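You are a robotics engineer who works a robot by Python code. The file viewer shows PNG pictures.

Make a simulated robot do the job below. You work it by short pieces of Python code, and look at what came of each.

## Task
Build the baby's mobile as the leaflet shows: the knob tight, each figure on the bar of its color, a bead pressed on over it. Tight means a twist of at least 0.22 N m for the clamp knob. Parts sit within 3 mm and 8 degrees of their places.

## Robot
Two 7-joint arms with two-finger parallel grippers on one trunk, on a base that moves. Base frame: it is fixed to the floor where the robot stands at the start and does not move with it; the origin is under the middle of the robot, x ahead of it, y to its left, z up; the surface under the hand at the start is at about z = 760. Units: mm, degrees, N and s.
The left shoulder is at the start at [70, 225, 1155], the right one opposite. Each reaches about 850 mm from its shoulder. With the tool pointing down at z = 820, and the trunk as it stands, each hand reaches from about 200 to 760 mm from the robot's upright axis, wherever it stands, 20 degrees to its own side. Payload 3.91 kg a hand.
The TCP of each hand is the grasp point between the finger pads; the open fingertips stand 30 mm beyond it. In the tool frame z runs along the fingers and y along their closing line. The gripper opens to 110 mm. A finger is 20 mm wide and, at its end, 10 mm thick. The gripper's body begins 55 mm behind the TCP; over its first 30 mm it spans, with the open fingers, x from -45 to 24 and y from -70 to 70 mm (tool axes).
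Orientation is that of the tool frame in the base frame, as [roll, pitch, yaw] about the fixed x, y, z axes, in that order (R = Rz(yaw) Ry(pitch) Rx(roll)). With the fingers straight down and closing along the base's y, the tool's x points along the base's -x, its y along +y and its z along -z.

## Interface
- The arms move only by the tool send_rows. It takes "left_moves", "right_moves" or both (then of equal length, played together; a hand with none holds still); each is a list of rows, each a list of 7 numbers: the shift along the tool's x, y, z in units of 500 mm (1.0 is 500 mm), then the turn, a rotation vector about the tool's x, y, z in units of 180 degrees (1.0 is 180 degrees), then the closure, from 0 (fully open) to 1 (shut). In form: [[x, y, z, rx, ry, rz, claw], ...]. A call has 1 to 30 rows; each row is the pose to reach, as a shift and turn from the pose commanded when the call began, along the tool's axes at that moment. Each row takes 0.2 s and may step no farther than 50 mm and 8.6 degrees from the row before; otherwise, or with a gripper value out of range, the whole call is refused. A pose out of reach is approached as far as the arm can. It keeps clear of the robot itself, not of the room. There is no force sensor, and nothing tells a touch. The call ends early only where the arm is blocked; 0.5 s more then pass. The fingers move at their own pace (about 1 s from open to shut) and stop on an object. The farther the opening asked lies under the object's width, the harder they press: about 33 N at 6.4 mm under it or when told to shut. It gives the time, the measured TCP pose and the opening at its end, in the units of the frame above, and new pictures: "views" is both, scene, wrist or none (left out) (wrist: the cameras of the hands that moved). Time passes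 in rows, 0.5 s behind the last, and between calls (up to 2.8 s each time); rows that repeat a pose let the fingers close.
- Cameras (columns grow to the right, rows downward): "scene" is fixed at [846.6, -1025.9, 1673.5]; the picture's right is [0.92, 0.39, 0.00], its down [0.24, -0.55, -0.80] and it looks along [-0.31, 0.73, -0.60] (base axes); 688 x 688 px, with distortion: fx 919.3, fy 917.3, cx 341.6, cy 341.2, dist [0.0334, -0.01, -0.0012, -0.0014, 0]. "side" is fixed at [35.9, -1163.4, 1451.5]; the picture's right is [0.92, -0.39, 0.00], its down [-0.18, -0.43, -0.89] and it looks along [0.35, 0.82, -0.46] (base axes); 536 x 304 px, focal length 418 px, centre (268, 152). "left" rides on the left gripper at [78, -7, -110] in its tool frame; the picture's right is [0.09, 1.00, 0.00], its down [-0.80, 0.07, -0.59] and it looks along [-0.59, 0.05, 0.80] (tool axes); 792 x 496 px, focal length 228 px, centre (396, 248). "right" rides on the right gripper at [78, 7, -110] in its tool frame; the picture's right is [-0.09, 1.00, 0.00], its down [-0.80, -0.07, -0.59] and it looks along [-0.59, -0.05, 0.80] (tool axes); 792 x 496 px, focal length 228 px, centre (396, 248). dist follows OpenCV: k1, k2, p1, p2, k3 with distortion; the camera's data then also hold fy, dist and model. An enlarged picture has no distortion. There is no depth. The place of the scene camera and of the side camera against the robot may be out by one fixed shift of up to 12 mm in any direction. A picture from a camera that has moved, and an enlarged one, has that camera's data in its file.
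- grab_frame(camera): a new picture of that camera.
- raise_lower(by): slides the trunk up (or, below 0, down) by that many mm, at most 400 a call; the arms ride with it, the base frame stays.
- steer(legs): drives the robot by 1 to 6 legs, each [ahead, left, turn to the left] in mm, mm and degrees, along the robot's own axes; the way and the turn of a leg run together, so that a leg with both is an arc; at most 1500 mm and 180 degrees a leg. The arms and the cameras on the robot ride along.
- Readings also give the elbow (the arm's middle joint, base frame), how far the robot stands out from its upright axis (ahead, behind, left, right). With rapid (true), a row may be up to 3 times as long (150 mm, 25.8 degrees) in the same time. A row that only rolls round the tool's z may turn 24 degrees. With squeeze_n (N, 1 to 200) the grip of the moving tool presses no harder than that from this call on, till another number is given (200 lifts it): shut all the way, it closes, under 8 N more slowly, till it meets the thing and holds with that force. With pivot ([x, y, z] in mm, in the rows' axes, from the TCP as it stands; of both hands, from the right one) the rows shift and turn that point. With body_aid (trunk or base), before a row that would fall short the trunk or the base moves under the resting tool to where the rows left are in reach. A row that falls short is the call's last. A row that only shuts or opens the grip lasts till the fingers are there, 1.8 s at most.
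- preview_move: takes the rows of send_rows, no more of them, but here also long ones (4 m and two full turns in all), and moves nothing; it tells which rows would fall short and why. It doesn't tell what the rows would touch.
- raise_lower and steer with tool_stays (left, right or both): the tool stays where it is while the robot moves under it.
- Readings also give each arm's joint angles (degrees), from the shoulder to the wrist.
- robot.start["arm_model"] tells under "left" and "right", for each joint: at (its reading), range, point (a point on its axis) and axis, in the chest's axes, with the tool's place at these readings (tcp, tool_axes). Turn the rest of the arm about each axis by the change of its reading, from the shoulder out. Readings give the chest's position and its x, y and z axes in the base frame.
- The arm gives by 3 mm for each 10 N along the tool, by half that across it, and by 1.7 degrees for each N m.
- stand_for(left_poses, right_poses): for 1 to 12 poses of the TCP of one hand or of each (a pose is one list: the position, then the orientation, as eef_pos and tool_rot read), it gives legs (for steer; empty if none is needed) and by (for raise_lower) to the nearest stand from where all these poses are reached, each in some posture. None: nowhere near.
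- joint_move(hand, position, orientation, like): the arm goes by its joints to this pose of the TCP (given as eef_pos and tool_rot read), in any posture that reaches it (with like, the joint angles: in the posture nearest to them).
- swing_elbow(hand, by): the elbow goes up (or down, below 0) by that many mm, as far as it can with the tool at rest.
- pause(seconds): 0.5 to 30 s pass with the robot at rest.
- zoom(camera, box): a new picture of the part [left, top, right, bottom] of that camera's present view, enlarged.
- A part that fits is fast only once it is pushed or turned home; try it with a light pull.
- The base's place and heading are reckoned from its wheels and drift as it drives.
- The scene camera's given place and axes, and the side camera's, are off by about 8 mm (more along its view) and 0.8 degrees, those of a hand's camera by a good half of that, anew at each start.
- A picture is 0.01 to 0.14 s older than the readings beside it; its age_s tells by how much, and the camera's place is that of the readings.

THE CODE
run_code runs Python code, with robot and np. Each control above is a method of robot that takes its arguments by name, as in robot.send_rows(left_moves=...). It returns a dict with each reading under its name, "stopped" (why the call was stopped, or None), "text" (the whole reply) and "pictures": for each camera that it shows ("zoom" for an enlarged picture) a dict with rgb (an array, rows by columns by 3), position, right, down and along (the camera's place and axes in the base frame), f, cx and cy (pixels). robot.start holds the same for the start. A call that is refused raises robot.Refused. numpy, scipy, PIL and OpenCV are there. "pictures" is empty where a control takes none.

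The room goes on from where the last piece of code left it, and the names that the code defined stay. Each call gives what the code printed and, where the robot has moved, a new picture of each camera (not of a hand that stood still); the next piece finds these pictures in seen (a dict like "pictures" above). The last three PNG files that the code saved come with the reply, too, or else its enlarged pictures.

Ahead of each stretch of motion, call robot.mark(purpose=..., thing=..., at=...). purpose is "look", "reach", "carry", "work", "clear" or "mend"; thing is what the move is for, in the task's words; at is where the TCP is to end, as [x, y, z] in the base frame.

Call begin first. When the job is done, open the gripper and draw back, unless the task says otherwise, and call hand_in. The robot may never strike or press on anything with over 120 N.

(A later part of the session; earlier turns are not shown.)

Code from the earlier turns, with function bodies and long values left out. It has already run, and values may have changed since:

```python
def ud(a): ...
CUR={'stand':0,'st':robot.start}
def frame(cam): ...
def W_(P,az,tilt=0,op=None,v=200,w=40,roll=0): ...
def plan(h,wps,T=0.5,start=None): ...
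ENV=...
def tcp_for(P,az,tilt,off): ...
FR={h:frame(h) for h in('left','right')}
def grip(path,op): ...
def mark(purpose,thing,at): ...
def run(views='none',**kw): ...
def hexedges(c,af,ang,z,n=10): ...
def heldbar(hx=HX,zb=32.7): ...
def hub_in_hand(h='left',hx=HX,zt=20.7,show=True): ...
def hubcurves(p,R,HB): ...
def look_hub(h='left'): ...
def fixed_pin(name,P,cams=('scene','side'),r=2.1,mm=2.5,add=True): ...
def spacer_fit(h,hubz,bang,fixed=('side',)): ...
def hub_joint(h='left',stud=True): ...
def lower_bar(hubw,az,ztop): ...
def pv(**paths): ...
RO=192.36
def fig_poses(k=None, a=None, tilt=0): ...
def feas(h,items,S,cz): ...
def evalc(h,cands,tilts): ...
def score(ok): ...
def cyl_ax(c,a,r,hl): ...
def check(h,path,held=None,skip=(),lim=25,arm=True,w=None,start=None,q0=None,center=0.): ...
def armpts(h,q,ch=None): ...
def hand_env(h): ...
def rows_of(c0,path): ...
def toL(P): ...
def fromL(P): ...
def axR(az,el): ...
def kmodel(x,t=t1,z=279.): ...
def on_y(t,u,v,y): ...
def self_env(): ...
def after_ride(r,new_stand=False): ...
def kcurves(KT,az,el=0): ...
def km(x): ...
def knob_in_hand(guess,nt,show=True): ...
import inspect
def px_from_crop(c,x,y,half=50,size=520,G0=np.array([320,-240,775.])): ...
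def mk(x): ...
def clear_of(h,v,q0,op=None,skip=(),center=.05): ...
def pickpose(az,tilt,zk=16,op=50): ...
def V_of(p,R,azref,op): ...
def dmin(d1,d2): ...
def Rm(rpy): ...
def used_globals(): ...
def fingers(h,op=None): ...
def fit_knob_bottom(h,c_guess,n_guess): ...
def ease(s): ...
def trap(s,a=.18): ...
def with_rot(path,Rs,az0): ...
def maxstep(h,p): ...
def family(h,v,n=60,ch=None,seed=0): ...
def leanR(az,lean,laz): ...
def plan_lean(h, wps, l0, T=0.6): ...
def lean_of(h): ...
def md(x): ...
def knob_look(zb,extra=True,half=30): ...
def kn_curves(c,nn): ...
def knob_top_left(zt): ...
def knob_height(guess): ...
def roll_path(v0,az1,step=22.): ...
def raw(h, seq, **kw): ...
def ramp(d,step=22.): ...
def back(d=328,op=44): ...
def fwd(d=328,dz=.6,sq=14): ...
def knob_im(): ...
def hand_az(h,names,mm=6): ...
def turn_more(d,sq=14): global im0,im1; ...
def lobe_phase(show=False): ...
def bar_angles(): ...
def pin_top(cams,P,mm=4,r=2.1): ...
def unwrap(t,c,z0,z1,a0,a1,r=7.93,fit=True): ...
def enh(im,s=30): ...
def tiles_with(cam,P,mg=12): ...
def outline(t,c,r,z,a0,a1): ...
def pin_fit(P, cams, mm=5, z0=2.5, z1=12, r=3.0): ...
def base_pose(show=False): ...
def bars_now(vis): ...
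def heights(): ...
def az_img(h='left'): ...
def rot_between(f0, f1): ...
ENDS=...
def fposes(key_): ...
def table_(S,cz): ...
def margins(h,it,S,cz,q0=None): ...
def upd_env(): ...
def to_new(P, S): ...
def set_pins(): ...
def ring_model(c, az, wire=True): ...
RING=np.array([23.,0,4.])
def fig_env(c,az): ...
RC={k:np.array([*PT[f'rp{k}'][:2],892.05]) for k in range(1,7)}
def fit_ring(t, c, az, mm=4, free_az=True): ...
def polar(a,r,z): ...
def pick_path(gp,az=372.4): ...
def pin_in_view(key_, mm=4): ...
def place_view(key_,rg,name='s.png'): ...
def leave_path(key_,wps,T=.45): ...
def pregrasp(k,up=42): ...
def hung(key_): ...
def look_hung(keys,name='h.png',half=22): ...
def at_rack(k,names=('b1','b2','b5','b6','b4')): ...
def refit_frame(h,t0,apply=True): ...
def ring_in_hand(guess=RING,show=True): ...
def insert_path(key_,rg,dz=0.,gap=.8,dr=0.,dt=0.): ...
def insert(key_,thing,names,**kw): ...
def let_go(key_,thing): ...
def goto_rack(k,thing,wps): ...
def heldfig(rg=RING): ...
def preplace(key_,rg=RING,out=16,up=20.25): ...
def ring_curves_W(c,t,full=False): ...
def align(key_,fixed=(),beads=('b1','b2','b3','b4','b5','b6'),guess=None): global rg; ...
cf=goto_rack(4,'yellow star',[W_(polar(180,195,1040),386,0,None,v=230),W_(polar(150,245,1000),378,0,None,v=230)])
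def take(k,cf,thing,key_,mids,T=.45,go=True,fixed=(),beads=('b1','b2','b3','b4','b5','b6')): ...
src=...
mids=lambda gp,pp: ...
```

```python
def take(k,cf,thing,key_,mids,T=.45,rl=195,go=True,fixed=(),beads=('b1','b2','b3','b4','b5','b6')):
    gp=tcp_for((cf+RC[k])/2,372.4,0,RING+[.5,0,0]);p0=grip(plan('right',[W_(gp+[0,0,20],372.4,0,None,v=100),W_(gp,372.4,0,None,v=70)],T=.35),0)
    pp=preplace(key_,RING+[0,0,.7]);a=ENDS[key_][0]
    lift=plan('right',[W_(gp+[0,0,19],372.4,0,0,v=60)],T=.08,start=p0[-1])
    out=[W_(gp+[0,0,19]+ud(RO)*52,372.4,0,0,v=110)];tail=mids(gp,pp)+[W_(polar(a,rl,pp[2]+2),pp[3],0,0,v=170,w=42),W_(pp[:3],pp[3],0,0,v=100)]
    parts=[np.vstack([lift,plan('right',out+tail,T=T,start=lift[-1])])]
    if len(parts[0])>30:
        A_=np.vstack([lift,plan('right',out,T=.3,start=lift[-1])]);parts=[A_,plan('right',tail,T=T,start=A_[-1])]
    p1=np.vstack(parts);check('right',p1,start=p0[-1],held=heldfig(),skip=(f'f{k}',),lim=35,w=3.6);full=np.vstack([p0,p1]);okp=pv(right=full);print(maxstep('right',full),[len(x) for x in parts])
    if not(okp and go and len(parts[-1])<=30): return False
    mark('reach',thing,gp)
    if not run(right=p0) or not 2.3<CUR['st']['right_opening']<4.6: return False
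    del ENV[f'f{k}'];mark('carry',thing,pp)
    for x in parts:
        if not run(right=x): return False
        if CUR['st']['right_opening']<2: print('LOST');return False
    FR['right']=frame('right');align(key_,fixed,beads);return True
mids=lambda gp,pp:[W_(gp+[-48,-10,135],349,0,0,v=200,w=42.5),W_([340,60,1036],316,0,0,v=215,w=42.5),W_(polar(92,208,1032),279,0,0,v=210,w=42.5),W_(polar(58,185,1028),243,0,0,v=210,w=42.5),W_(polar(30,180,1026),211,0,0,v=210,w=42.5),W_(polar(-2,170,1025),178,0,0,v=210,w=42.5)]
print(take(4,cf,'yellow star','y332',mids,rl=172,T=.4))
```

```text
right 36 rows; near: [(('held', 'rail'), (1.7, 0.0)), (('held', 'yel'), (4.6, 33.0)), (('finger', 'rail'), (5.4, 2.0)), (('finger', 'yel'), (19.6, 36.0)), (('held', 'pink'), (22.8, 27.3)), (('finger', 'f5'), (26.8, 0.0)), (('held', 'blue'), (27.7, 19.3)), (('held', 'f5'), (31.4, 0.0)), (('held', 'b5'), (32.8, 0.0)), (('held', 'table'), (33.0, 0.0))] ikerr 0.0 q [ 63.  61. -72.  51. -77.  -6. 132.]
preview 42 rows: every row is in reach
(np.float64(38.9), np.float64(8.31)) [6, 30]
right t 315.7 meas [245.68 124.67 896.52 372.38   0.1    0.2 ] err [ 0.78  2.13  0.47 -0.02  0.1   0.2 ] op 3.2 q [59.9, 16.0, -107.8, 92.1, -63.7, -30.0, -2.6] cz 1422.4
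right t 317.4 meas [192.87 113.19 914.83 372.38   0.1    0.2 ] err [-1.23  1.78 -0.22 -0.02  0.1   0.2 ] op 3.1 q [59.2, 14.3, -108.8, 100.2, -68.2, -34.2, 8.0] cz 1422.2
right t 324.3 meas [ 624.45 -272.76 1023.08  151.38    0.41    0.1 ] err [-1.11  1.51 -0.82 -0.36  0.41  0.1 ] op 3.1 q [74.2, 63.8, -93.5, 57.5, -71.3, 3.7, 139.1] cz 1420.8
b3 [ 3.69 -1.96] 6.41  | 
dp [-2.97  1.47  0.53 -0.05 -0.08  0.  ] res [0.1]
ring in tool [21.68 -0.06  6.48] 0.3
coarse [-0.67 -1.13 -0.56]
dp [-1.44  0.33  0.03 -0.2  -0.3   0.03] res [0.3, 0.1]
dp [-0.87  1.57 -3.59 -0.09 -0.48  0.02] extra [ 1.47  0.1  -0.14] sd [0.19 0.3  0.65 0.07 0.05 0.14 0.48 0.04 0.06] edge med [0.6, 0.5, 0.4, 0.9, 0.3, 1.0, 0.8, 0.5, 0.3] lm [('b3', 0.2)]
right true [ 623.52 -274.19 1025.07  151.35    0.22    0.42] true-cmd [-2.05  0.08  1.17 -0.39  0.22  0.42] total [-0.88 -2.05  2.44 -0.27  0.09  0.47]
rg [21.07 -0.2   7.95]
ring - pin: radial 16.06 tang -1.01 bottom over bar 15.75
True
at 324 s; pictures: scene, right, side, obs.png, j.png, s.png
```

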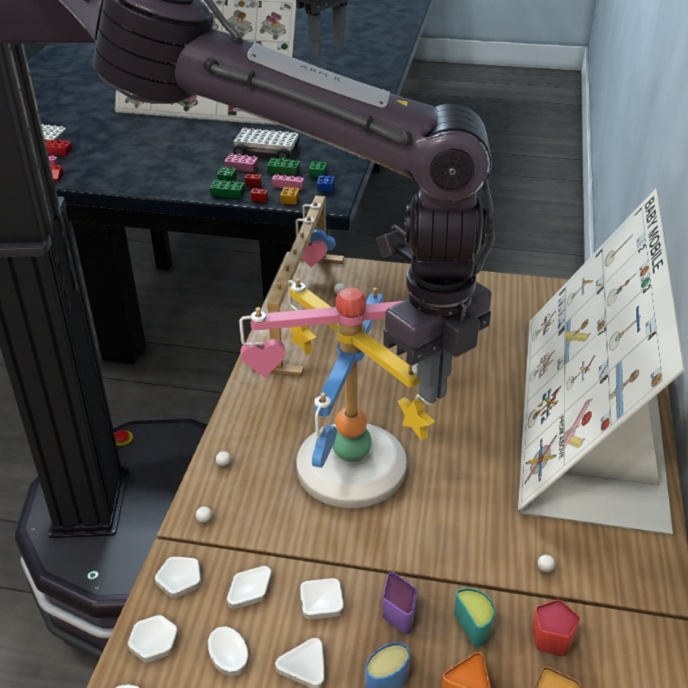

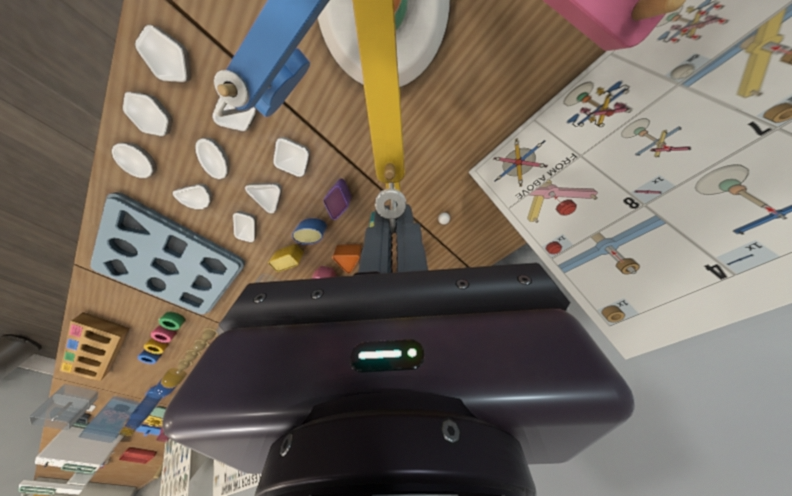

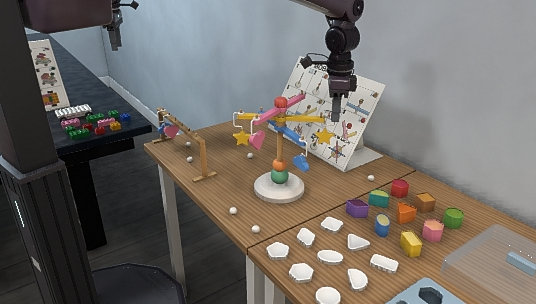

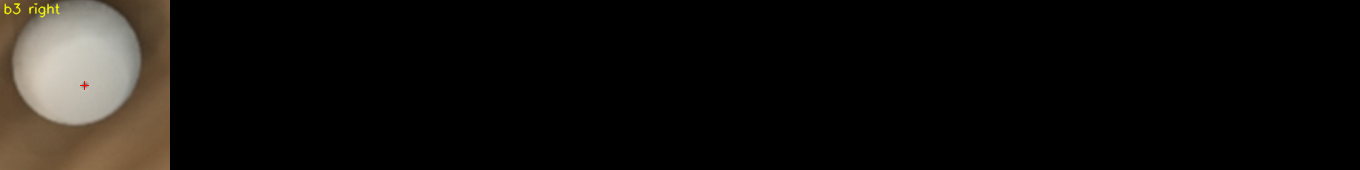

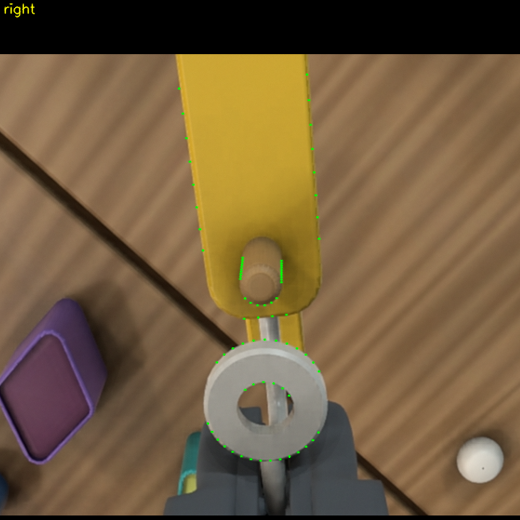

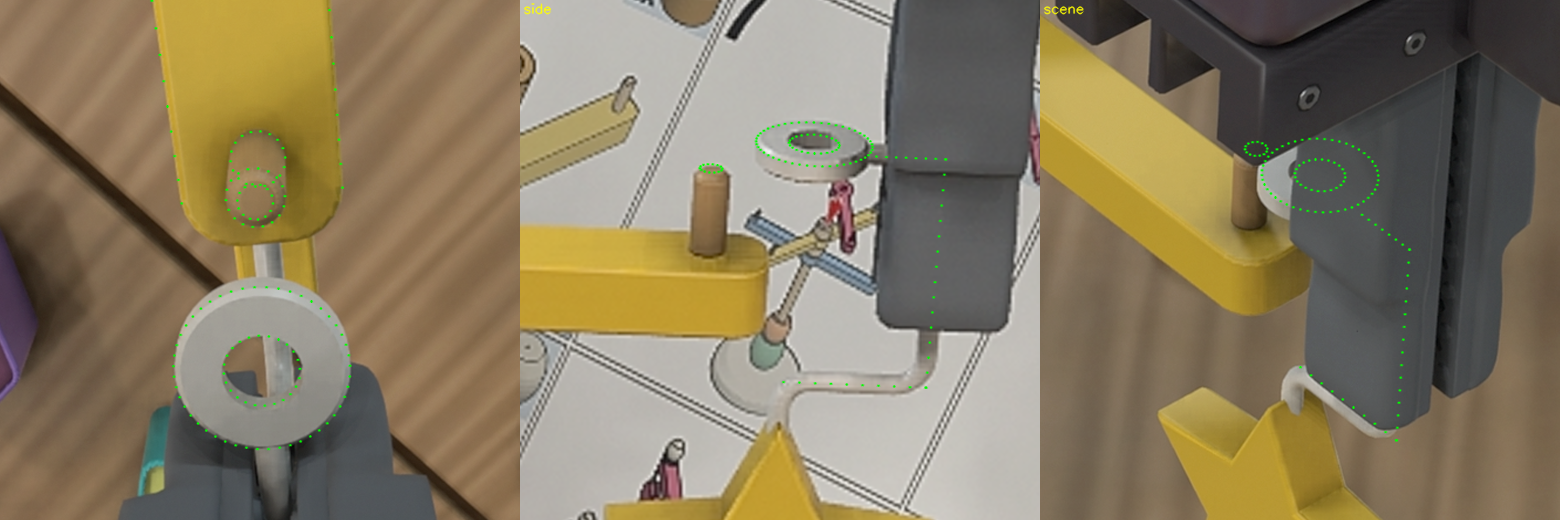

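```python
insert('y332','yellow star',['b3'],dz=0.4,dr=-.3)
```

```text
right t 326.0 meas [ 610.45 -263.96 1005.48  152.08   -0.39   -0.6 ] err [ 0.33  1.79 -4.32  0.34 -0.39 -0.6 ] op 3.1 q [71.4, 65.6, -92.6, 62.5, -68.4, 2.3, 141.7] cz 1420.8
b3 [0.33 3.51] 0.4 X | 
ring in tool [21.58 -0.07  6.63] 0.28
ring - pin: radial 0.08 tang 2.84 bottom over bar -2.53
at 326 s; pictures: scene, right, side, obs.png, s.png
```

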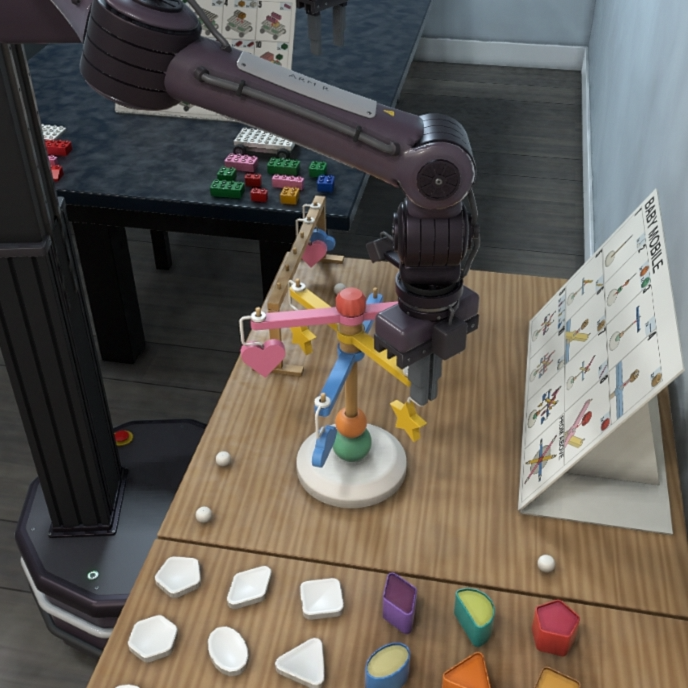

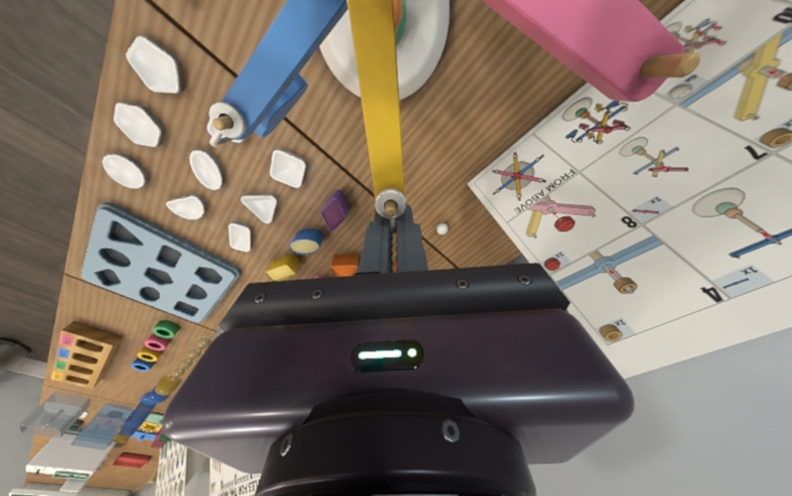

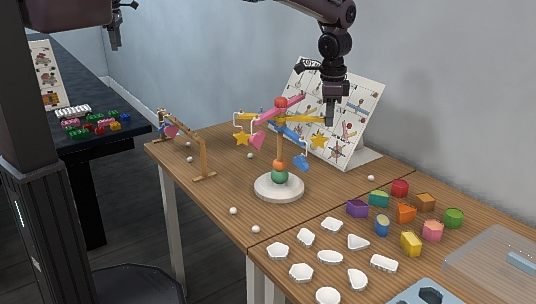

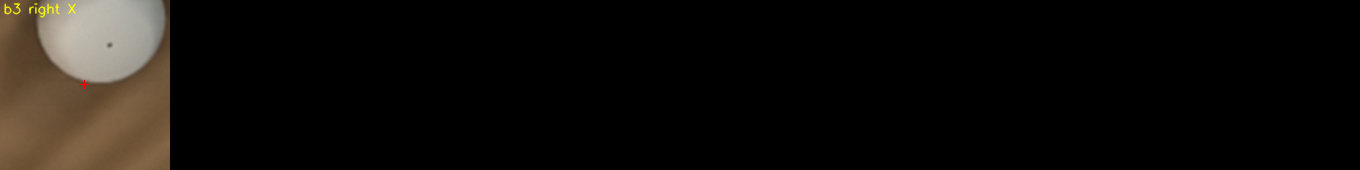

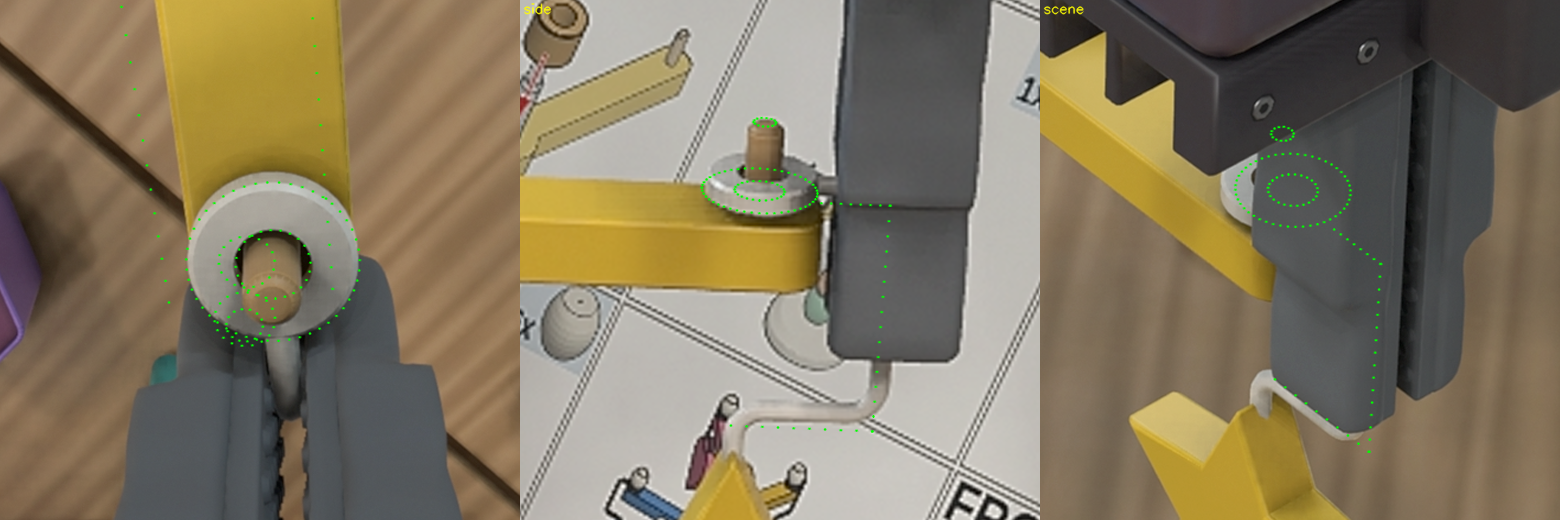

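```python
let_go('y332','yellow star')
def goto_rack(k,thing,wps,T=.45):
    pg=pregrasp(k);pa=plan('right',wps+[W_(pg+[0,0,16],372.4,0,None,v=220,w=42.5),W_(pg,372.4,0,None,v=90)],T=T)
    check('right',pa,lim=35,w=20);print(maxstep('right',pa))
    if not pv(right=pa) or len(pa)>30: return None
    mark('reach',thing,pg);run(right=pa);return at_rack(k)
cf=goto_rack(5,'pink heart',[W_([625,-255,1092],185,0,None,v=230,w=42.5),W_([530,-150,1095],235,0,None,v=230,w=42.5),W_([430,-40,1065],283,0,None,v=230,w=42.5),W_([320,85,1005],335,0,None,v=230,w=42.5)])
look_hung(['y332'])
```

```text
right t 327.7 meas [ 638.95 -278.97 1022.48  152.08   -0.29   -0.5 ] err [ 0.64  1.93 -1.33  0.34 -0.29 -0.5 ] op 20.2 q [74.3, 61.3, -93.2, 51.2, -71.3, 4.9, 135.1] cz 1420.8
right 30 rows; near: [(('finger', 'rail'), (15.5, 30.0)), (('finger', 'f5'), (15.9, 30.0)), (('finger', 'Fy332'), (19.3, 2.0)), (('finger', 'f6'), (27.6, 30.0)), (('finger', 'yel'), (29.0, 2.0)), (('finger', 'pink'), (34.3, 11.7))] ikerr 0.0 q [  72.    5. -114.   91.  -65.  -18.   10.]
(np.float64(29.0), np.float64(8.24))
preview 30 rows: every row is in reach
right t 334.9 meas [235.99 172.07 935.72 372.48  -0.1   -0.5 ] err [ 1.3   0.9  -2.33  0.08 -0.1  -0.5 ] op 20.2 q [72.5, 4.2, -115.2, 90.7, -63.9, -17.8, 10.0] cz 1423.8
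b1 [-2.14 -2.12] 7.2  | b5 [-1.91  0.46] 16.26  | b6 [-1.99 -0.17] 13.07  | 
dp [ 1.27 -0.05 -0.58  0.01 -0.05  0.3 ] res [0.2, 0.2, 0.4]
right true [237.84 170.97 936.04 372.35  -0.09  -0.45] true-cmd [ 3.14 -0.2  -2.01 -0.05 -0.09 -0.45] total [ 2.27 -2.25  0.42 -0.32  0.    0.03]
ring seen [0.06 0.35 0.  ] 0.52
at 335 s; pictures: scene, right, side, obs.png, s.png, h.png
```

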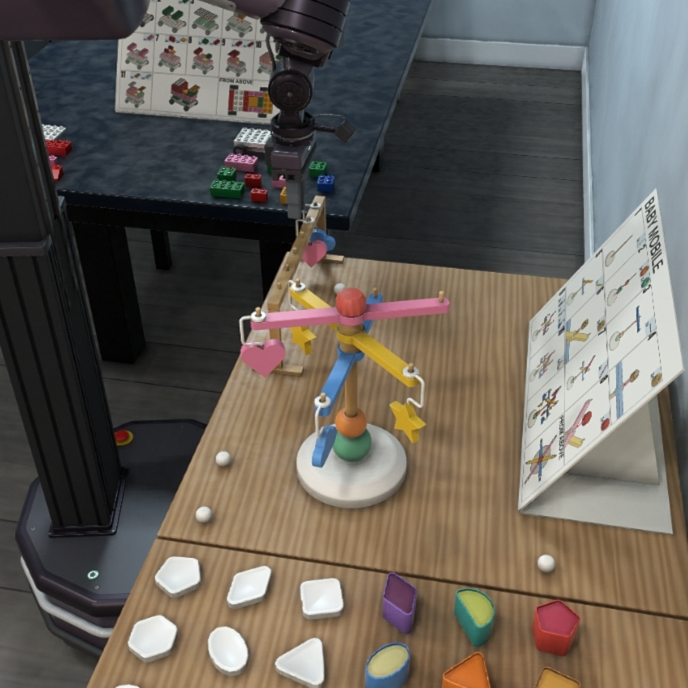

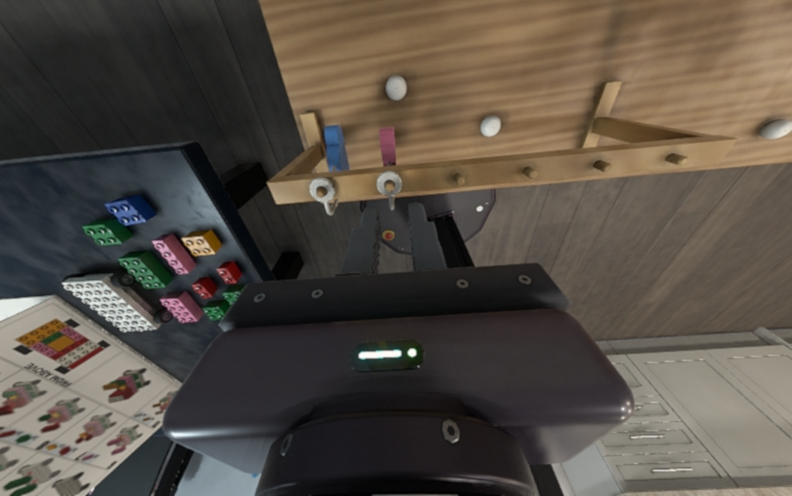

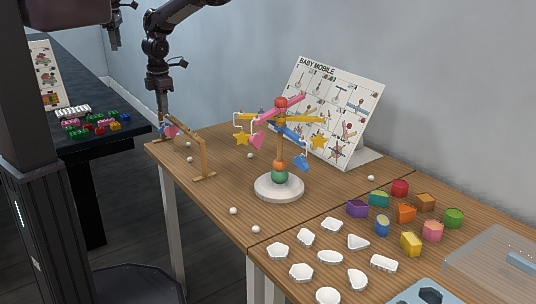

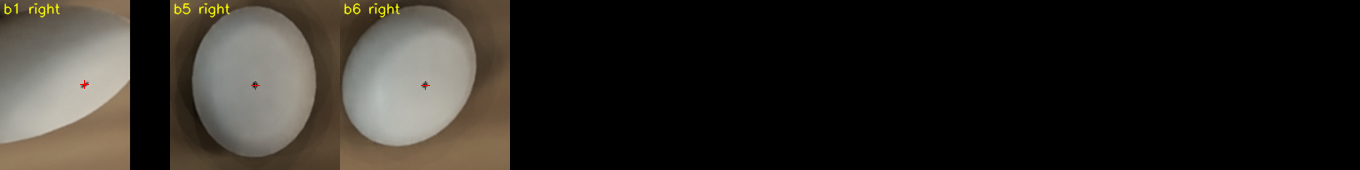

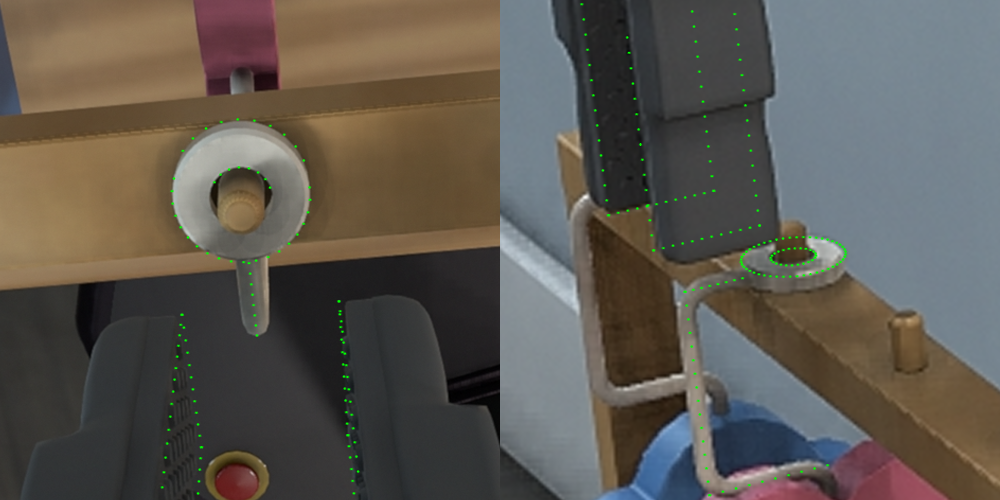

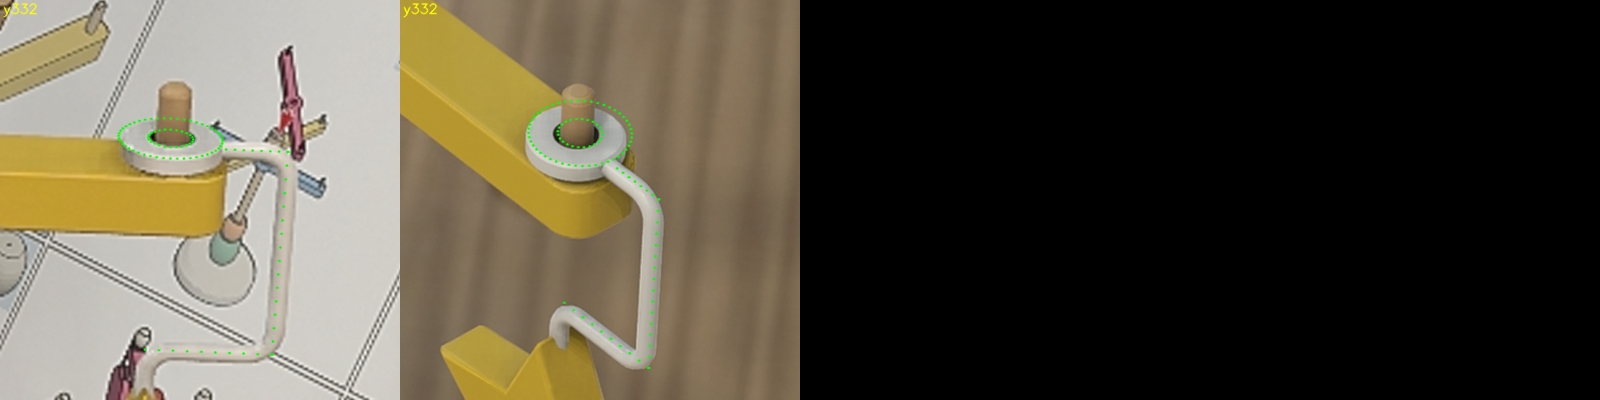

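```python
mids=lambda gp,pp:[W_(gp+[-48,-10,138],352,0,0,v=200,w=42),W_([340,90,1046],315,0,0,v=215,w=42),W_(polar(92,208,1050),274,0,0,v=210,w=42),W_(polar(60,185,1052),240,0,0,v=210,w=42)]
print(take(5,cf,'pink heart','p32',mids,rl=180,T=.4,fixed=('scene',)))
```

```text
right 28 rows; near: [(('held', 'rail'), (1.7, 0.0)), (('held', 'pink'), (4.9, 25.3)), (('finger', 'rail'), (5.4, 2.0)), (('finger', 'pink'), (19.6, 28.0)), (('held', 'b5'), (21.2, 0.0)), (('held', 'blue'), (26.1, 19.0)), (('finger', 'f6'), (27.1, 0.0)), (('held', 'f6'), (31.6, 0.0)), (('held', 'table'), (33.0, 0.0))] ikerr 0.0 q [ 77.  51. -91.  61. -77.  -2.  95.]
preview 34 rows: every row is in reach
(np.float64(38.0), np.float64(8.28)) [28]
right t 337.2 meas [233.79 173.47 896.22 372.48   0.1   -0.2 ] err [-0.45  2.23  0.17  0.08  0.1  -0.2 ] op 3.3 q [68.2, 2.3, -118.1, 84.6, -59.1, -19.4, 6.2] cz 1423.8
right t 343.9 meas [ 618.61 -123.76 1051.38  211.98    0.1     0.1 ] err [-2.57  2.17 -0.52  0.33  0.1   0.1 ] op 3.3 q [86.6, 51.9, -105.4, 67.2, -72.4, 4.8, 100.6] cz 1418.7
b3 [4.81 1.77] 7.27  | b4 [2.58 0.65] 9.97  | b5 [ 2.08 -0.31] 8.05  | 
dp [-2.95 -0.28 -1.45  0.05 -0.16  0.18] res [0.1, 0.0, 0.1]
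ring in tool [22.83  0.03  6.94] 0.23
coarse [-0.33  0.15 -0.23]
dp [-3.2  -0.79 -1.65 -0.03 -0.13  0.2 ] res [0.1, 0.1, 0.1, 0.1]
dp [-2.92 -0.43 -2.64 -0.05 -0.23  0.18] extra [-0.38  0.04  0.02] sd [0.1  0.14 0.34 0.04 0.04 0.02 0.33 0.05 0.05] edge med [0.1, 0.1, 0.2, 0.1, 0.9, 1.5, 0.7, 0.8, 0.3, 0.4, 1.2, 0.8] lm [('b3', 3.5), ('b4', 0.2), ('b5', 0.3)]
right true [ 618.82 -126.58 1052.79  211.85    0.07    0.16] true-cmd [-2.35 -0.64  0.89  0.19  0.07  0.16] total [-0.09 -2.89  1.31 -0.12  0.07  0.19]
rg [23.05  0.05  6.56]
ring - pin: radial 13.60 tang 0.64 bottom over bar 16.81
True
at 344 s; pictures: scene, right, side, obs.png, j.png, s.png
```

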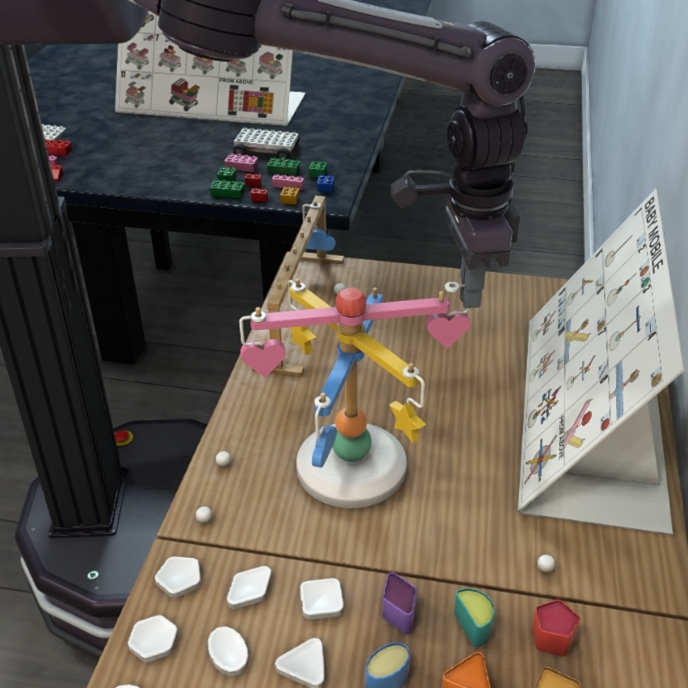

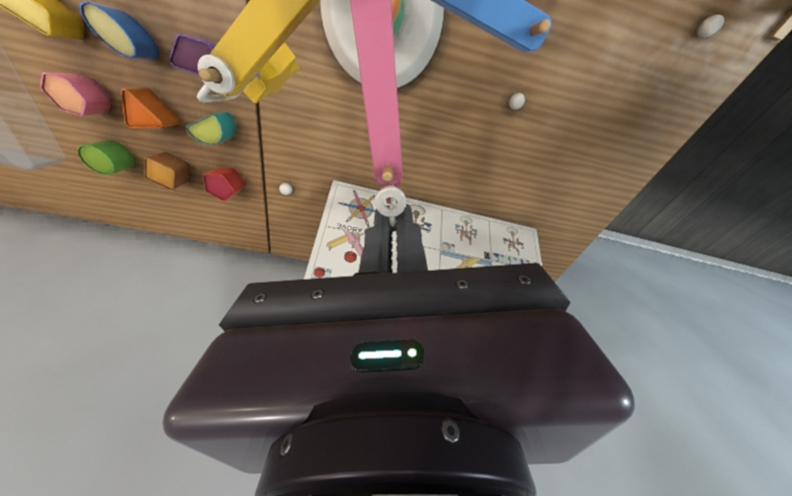

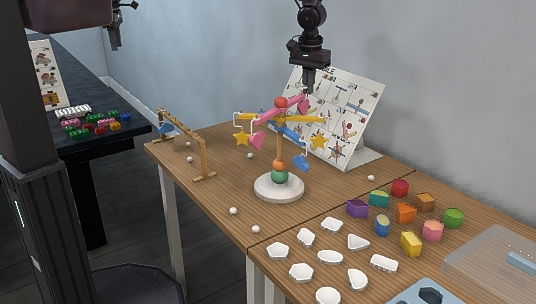

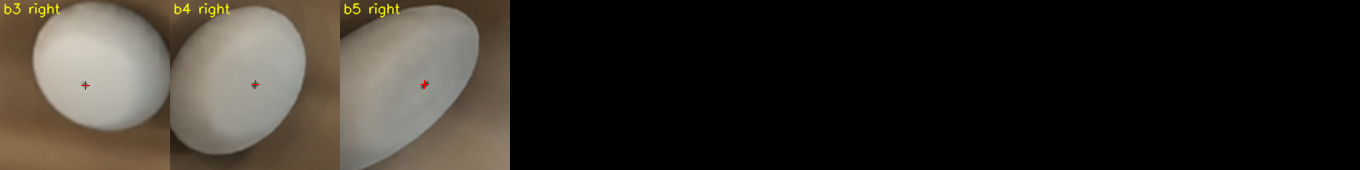

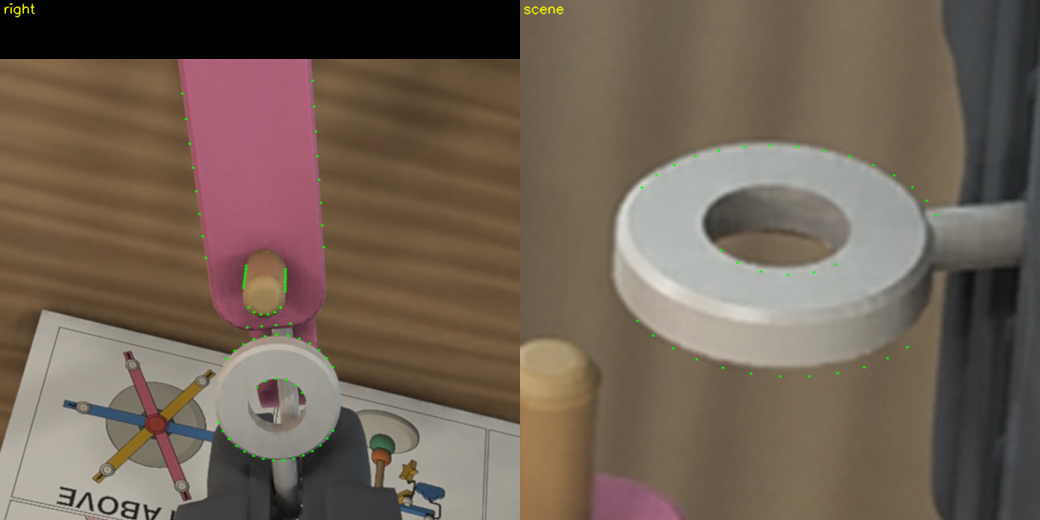

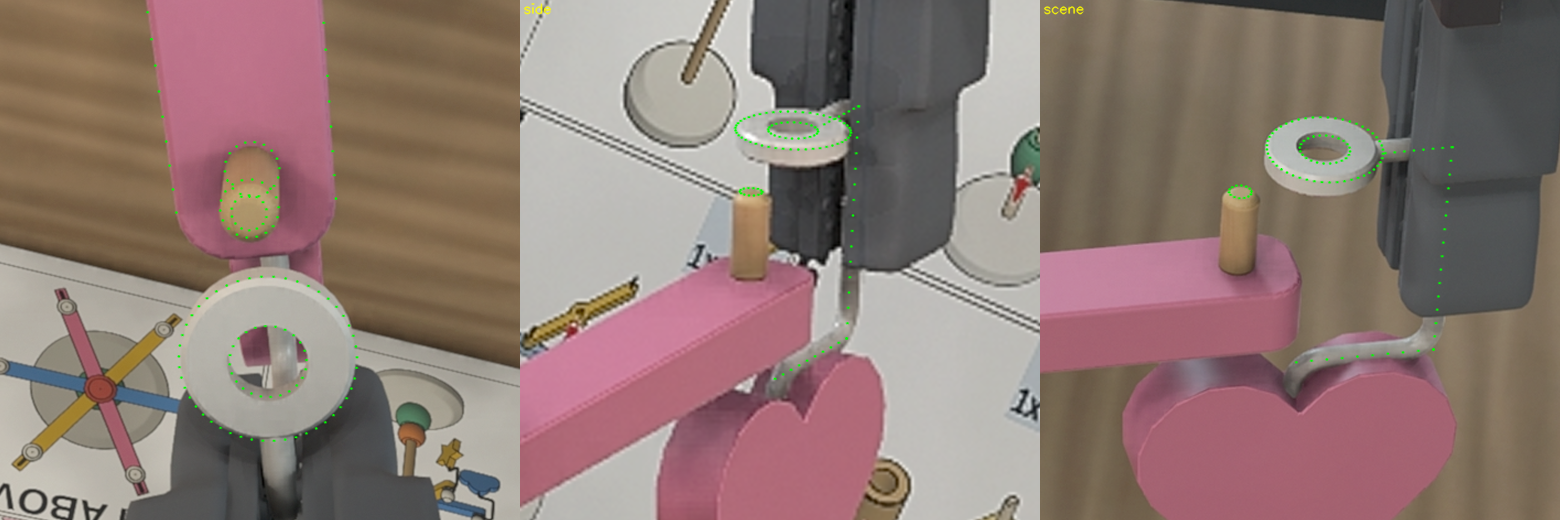

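```python
insert('p32','pink heart',['b3','b4','b5'],dz=0.6,dr=-.2)
```

```text
right t 345.6 meas [ 607.8  -132.86 1033.98  211.98    0.1    -0.4 ] err [ 0.01  1.39 -2.23  0.33  0.1  -0.4 ] op 3.3 q [84.4, 54.0, -105.0, 69.4, -70.3, 4.0, 100.6] cz 1418.7
b3 [4.32 2.22] 7.89  | b4 [1.05 1.97] 9.85  | b5 [-0.51  1.61] 8.23  | 
dp [-1.94 -0.72 -2.54  0.06 -0.15  0.14] res [0.1, 0.3, 0.2]
ring in tool [22.92  0.02  6.75] 0.25
ring - pin: radial 0.61 tang -1.12 bottom over bar -0.75
at 346 s; pictures: scene, right, side, obs.png, s.png
```

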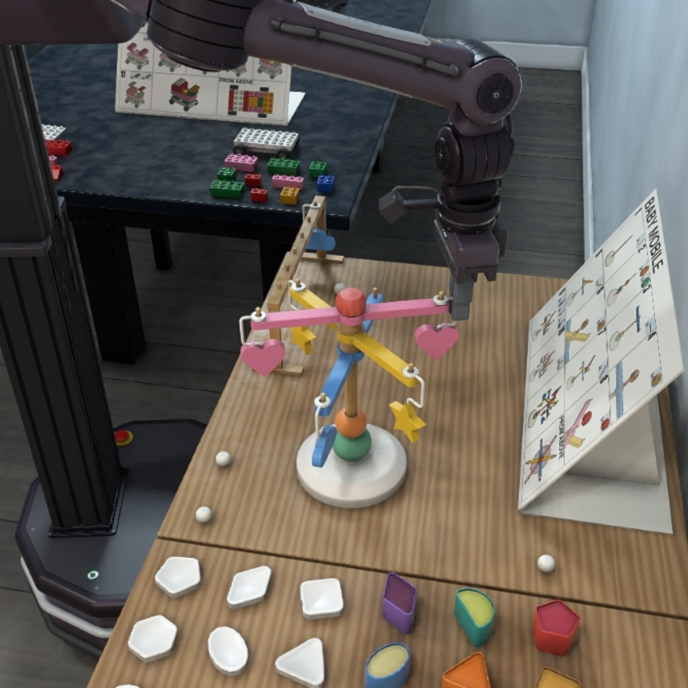

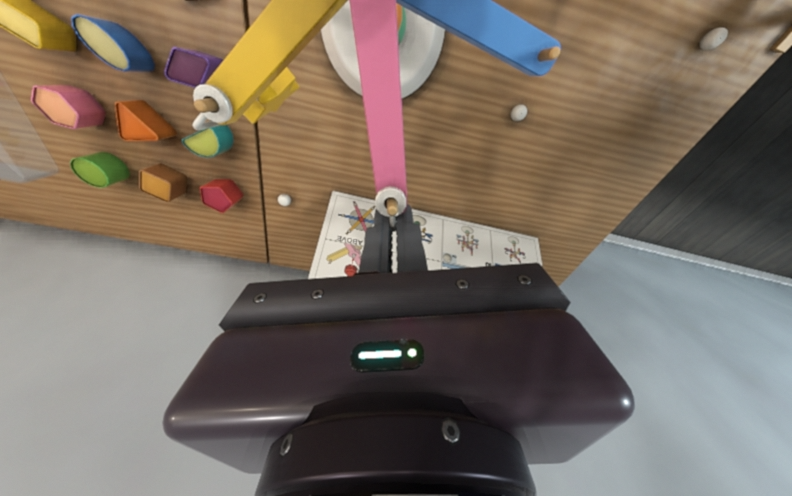

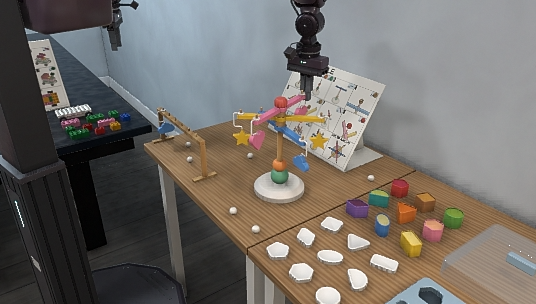

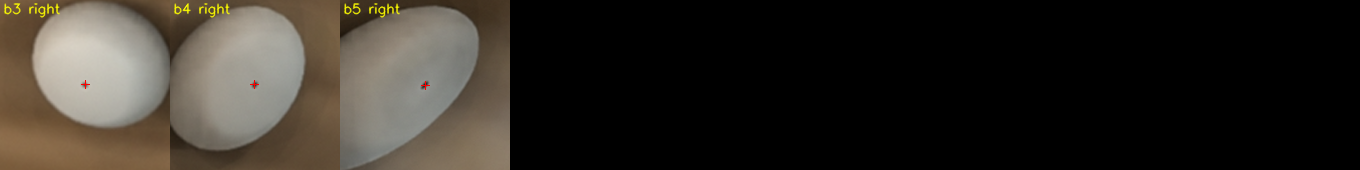

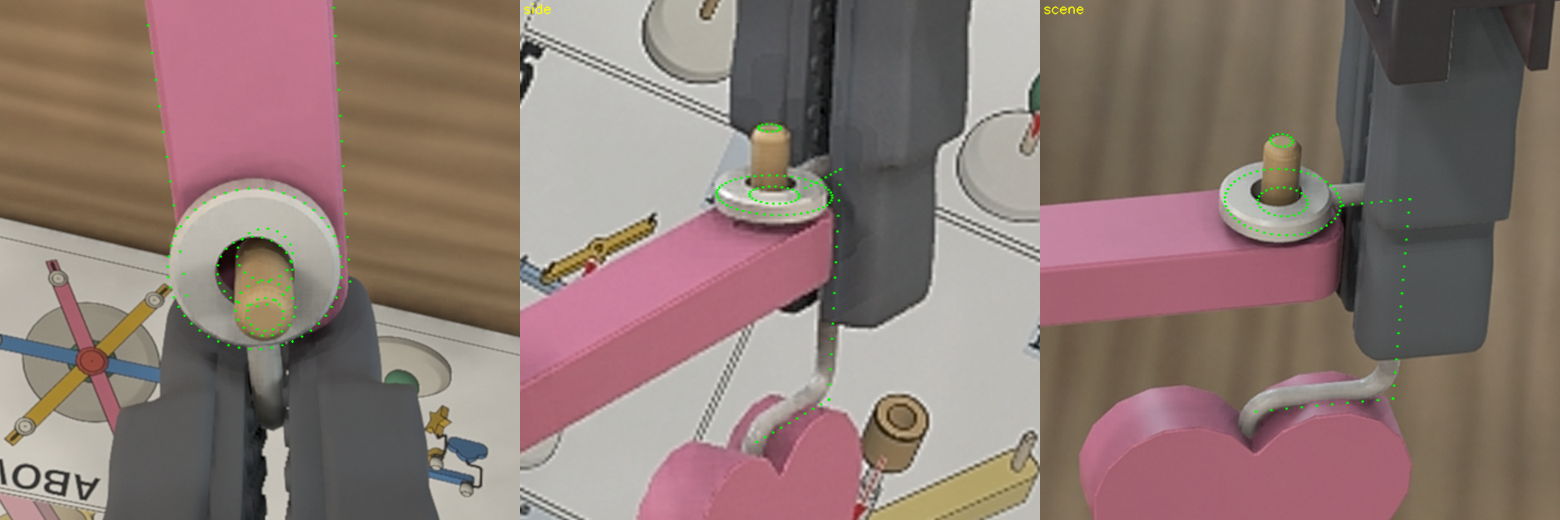

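```python
ENV['Lh']=hand_env('left')
let_go('p32','pink heart')
cf=goto_rack(6,'blue cloud',[W_(polar(58,185,1048),238,0,None,v=230,w=42.5),W_([440,50,1025],290,0,None,v=230,w=42.5),W_([310,160,985],340,0,None,v=230,w=42.5)])
look_hung(['p32'])
```

```text
right t 347.3 meas [ 634.41 -115.27 1049.58  211.68   -0.2    -0.4 ] err [-0.63  2.19 -0.63  0.03 -0.2  -0.4 ] op 20.4 q [85.5, 48.1, -104.6, 60.4, -72.5, 6.4, 98.2] cz 1418.7
right 23 rows; near: [(('finger', 'rail'), (15.5, 23.0)), (('finger', 'f6'), (15.9, 23.0)), (('finger', 'leg1'), (22.9, 23.0)), (('finger', 'Fp32'), (23.1, 1.3))] ikerr 0.0 q [  79.   -8. -122.   83.  -59.   -7.   15.]
(np.float64(28.6), np.float64(8.15))
preview 23 rows: every row is in reach
right t 353.1 meas [224.61 222.77 936.03 372.58  -0.1   -0.4 ] err [ 0.37  2.62 -2.02  0.18 -0.1  -0.4 ] op 20.4 q [79.2, -8.0, -121.8, 83.1, -58.9, -7.2, 15.8] cz 1418.0
b5 [-2.53  1.1 ] 12.62  | b6 [-2.7   0.44] 11.38  | 
dp [ 1.89 -0.46 -0.95  0.02 -0.05  0.2 ] res [0.3, 0.3]
right true [227.15 221.3  938.27 372.44  -0.14  -0.28] true-cmd [ 2.9   1.15  0.22  0.04 -0.14 -0.28] total [ 2.82 -1.74  1.53 -0.08 -0.07 -0.09]
ring seen [-0.01  0.07  0.  ] 0.58
at 353 s; pictures: scene, right, side, obs.png, s.png, h.png
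```

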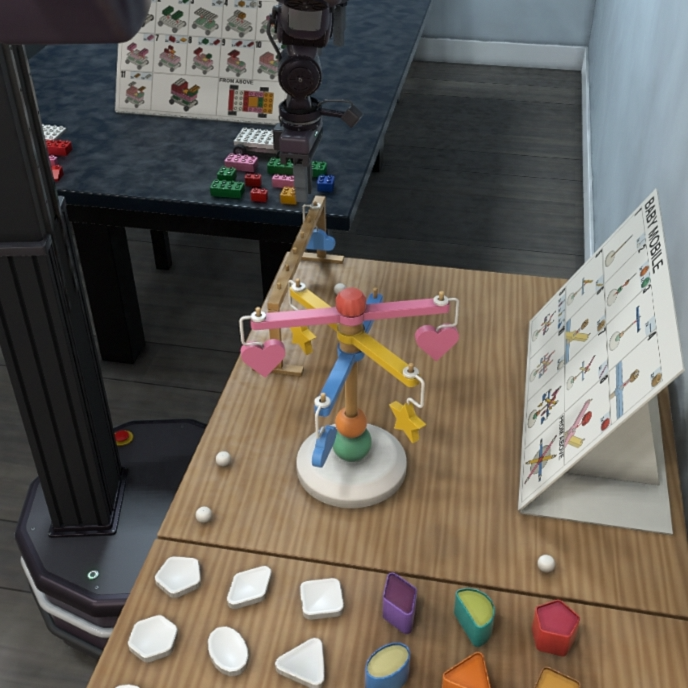

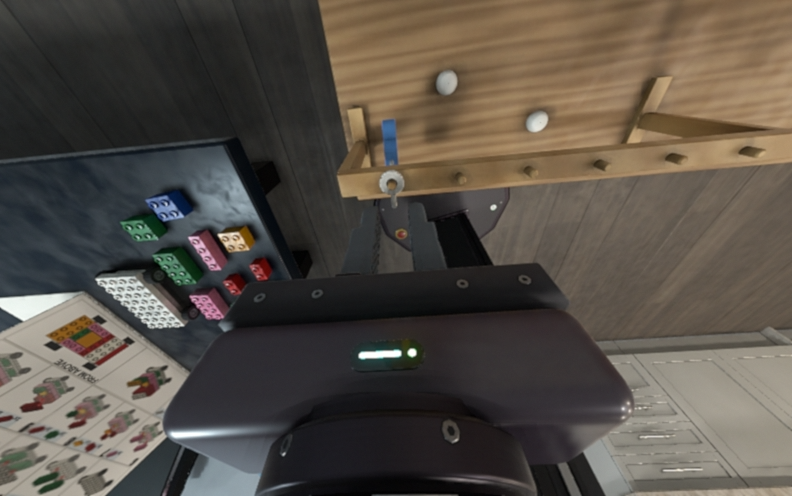

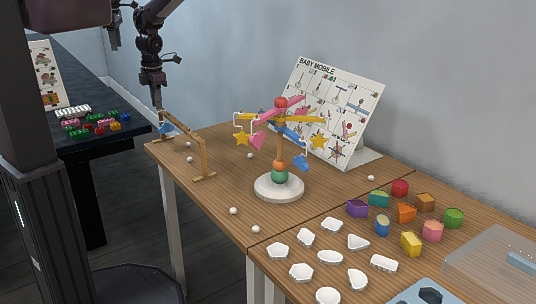

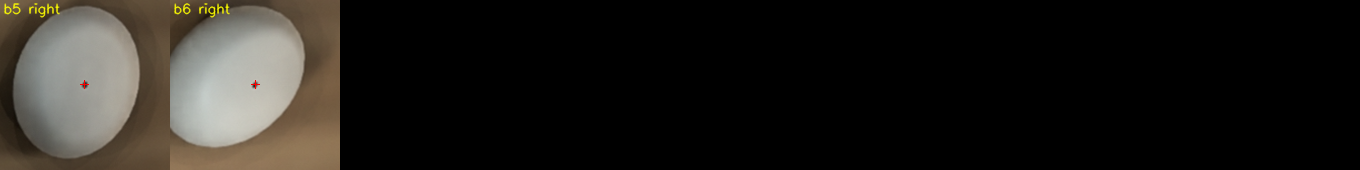

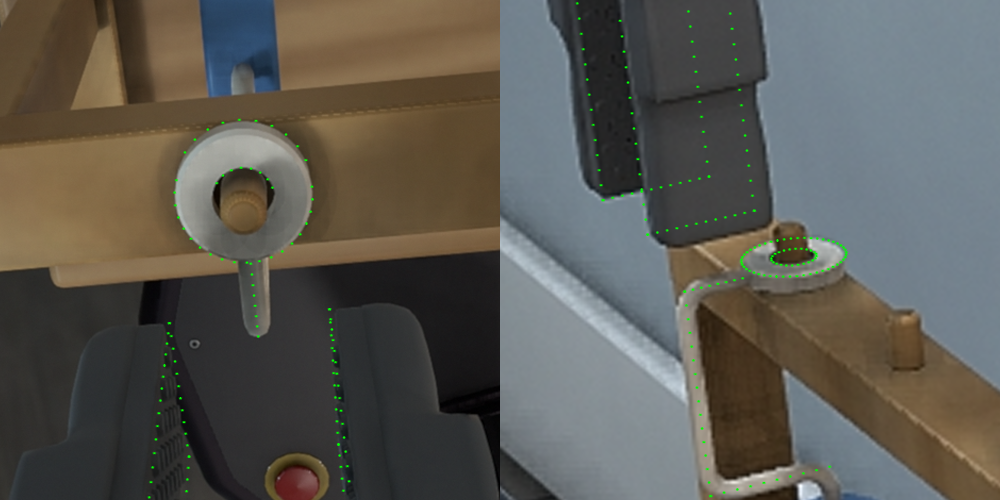

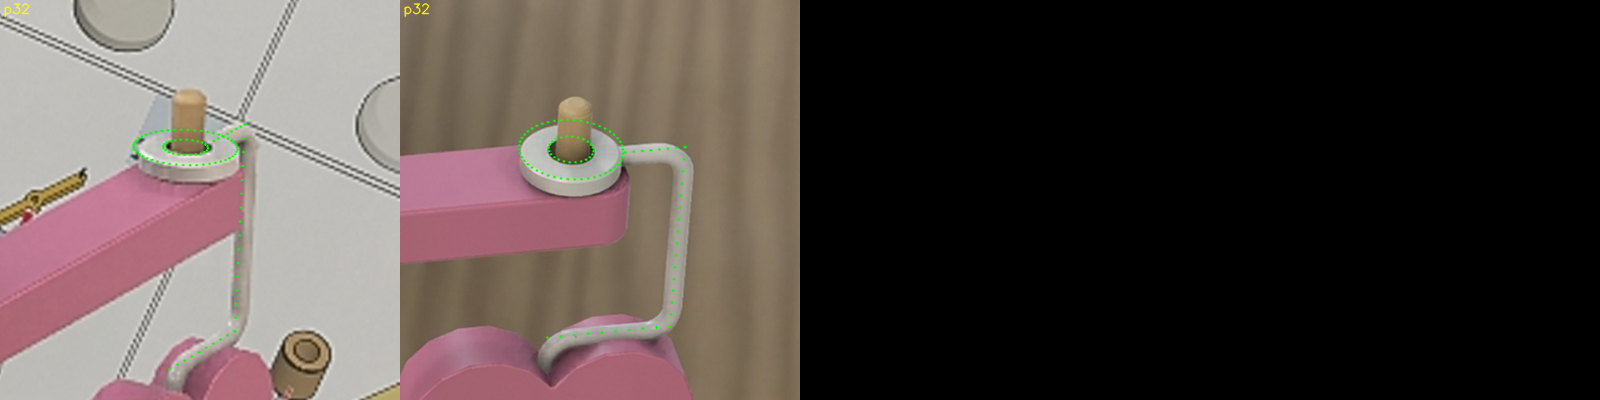

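```python
mids=lambda gp,pp:[W_(gp+[-46,-16,138],358,0,0,v=200,w=42),W_([320,110,1030],322,0,0,v=215,w=42),W_([420,35,1005],292,0,0,v=210,w=42)]
print(take(6,cf,'blue cloud','b96',mids,rl=185,T=.4,fixed=()))
```

```text
right 22 rows; near: [(('held', 'rail'), (1.7, 0.0)), (('held', 'blue'), (4.9, 19.7)), (('finger', 'rail'), (5.2, 2.0)), (('finger', 'leg1'), (18.8, 0.0)), (('finger', 'blue'), (19.6, 22.0)), (('held', 'leg1'), (24.4, 0.0)), (('held', 'table'), (33.0, 0.0))] ikerr 0.0 q [  84.   54. -112.   96.  -63.   -6.   61.]
preview 28 rows: every row is in reach
(np.float64(38.4), np.float64(8.11)) [22]
right t 355.1 meas [220.51 221.58 895.13 372.48   0.1    0.1 ] err [-3.24  1.49 -0.92  0.08  0.1   0.1 ] op 3.3 q [70.7, -8.0, -121.4, 75.7, -57.8, -12.2, 9.3] cz 1418.8
right t 360.1 meas [475.42 -55.41 994.   276.48   0.1    0.4 ] err [-2.71  0.83 -1.9   0.09  0.1   0.4 ] op 3.3 q [81.8, 54.8, -109.9, 97.7, -63.9, -8.6, 61.4] cz 1420.3
b4 [1.19 0.68] 4.18  | b6 [0.55 0.63] 7.4  | 
dp [-1.05 -0.33 -1.19  0.02 -0.01 -0.03] res [0.1, 0.1]
ring in tool [23.26 -0.21  5.25] 0.3
coarse [-0.72 -1.11 -0.59]
dp [ 0.61 -1.5  -2.16 -0.19 -0.25 -0.09] res [0.6, 0.1, 0.4]
dp [ 0.8  -1.72 -2.31 -0.25 -0.27 -0.19] extra [ 1.14  0.08 -0.04] sd [0.13 0.21 0.45 0.05 0.04 0.09 0.44 0.04 0.06] edge med [0.8, 0.1, 0.9, 0.2, 0.3, 1.0, 0.7, 0.3, 0.4] lm [('b4', 0.3), ('b6', 0.5)]
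right true [475.83 -59.15 995.97 276.66  -0.25   0.76] true-cmd [-2.31 -2.92  0.07  0.27 -0.25  0.76] total [ 0.51 -4.66  1.6   0.18 -0.32  0.67]
rg [22.79 -0.25  6.39]
ring - pin: radial 13.60 tang 2.18 bottom over bar 16.03
True
at 360 s; pictures: scene, right, side, obs.png, j.png, s.png
```

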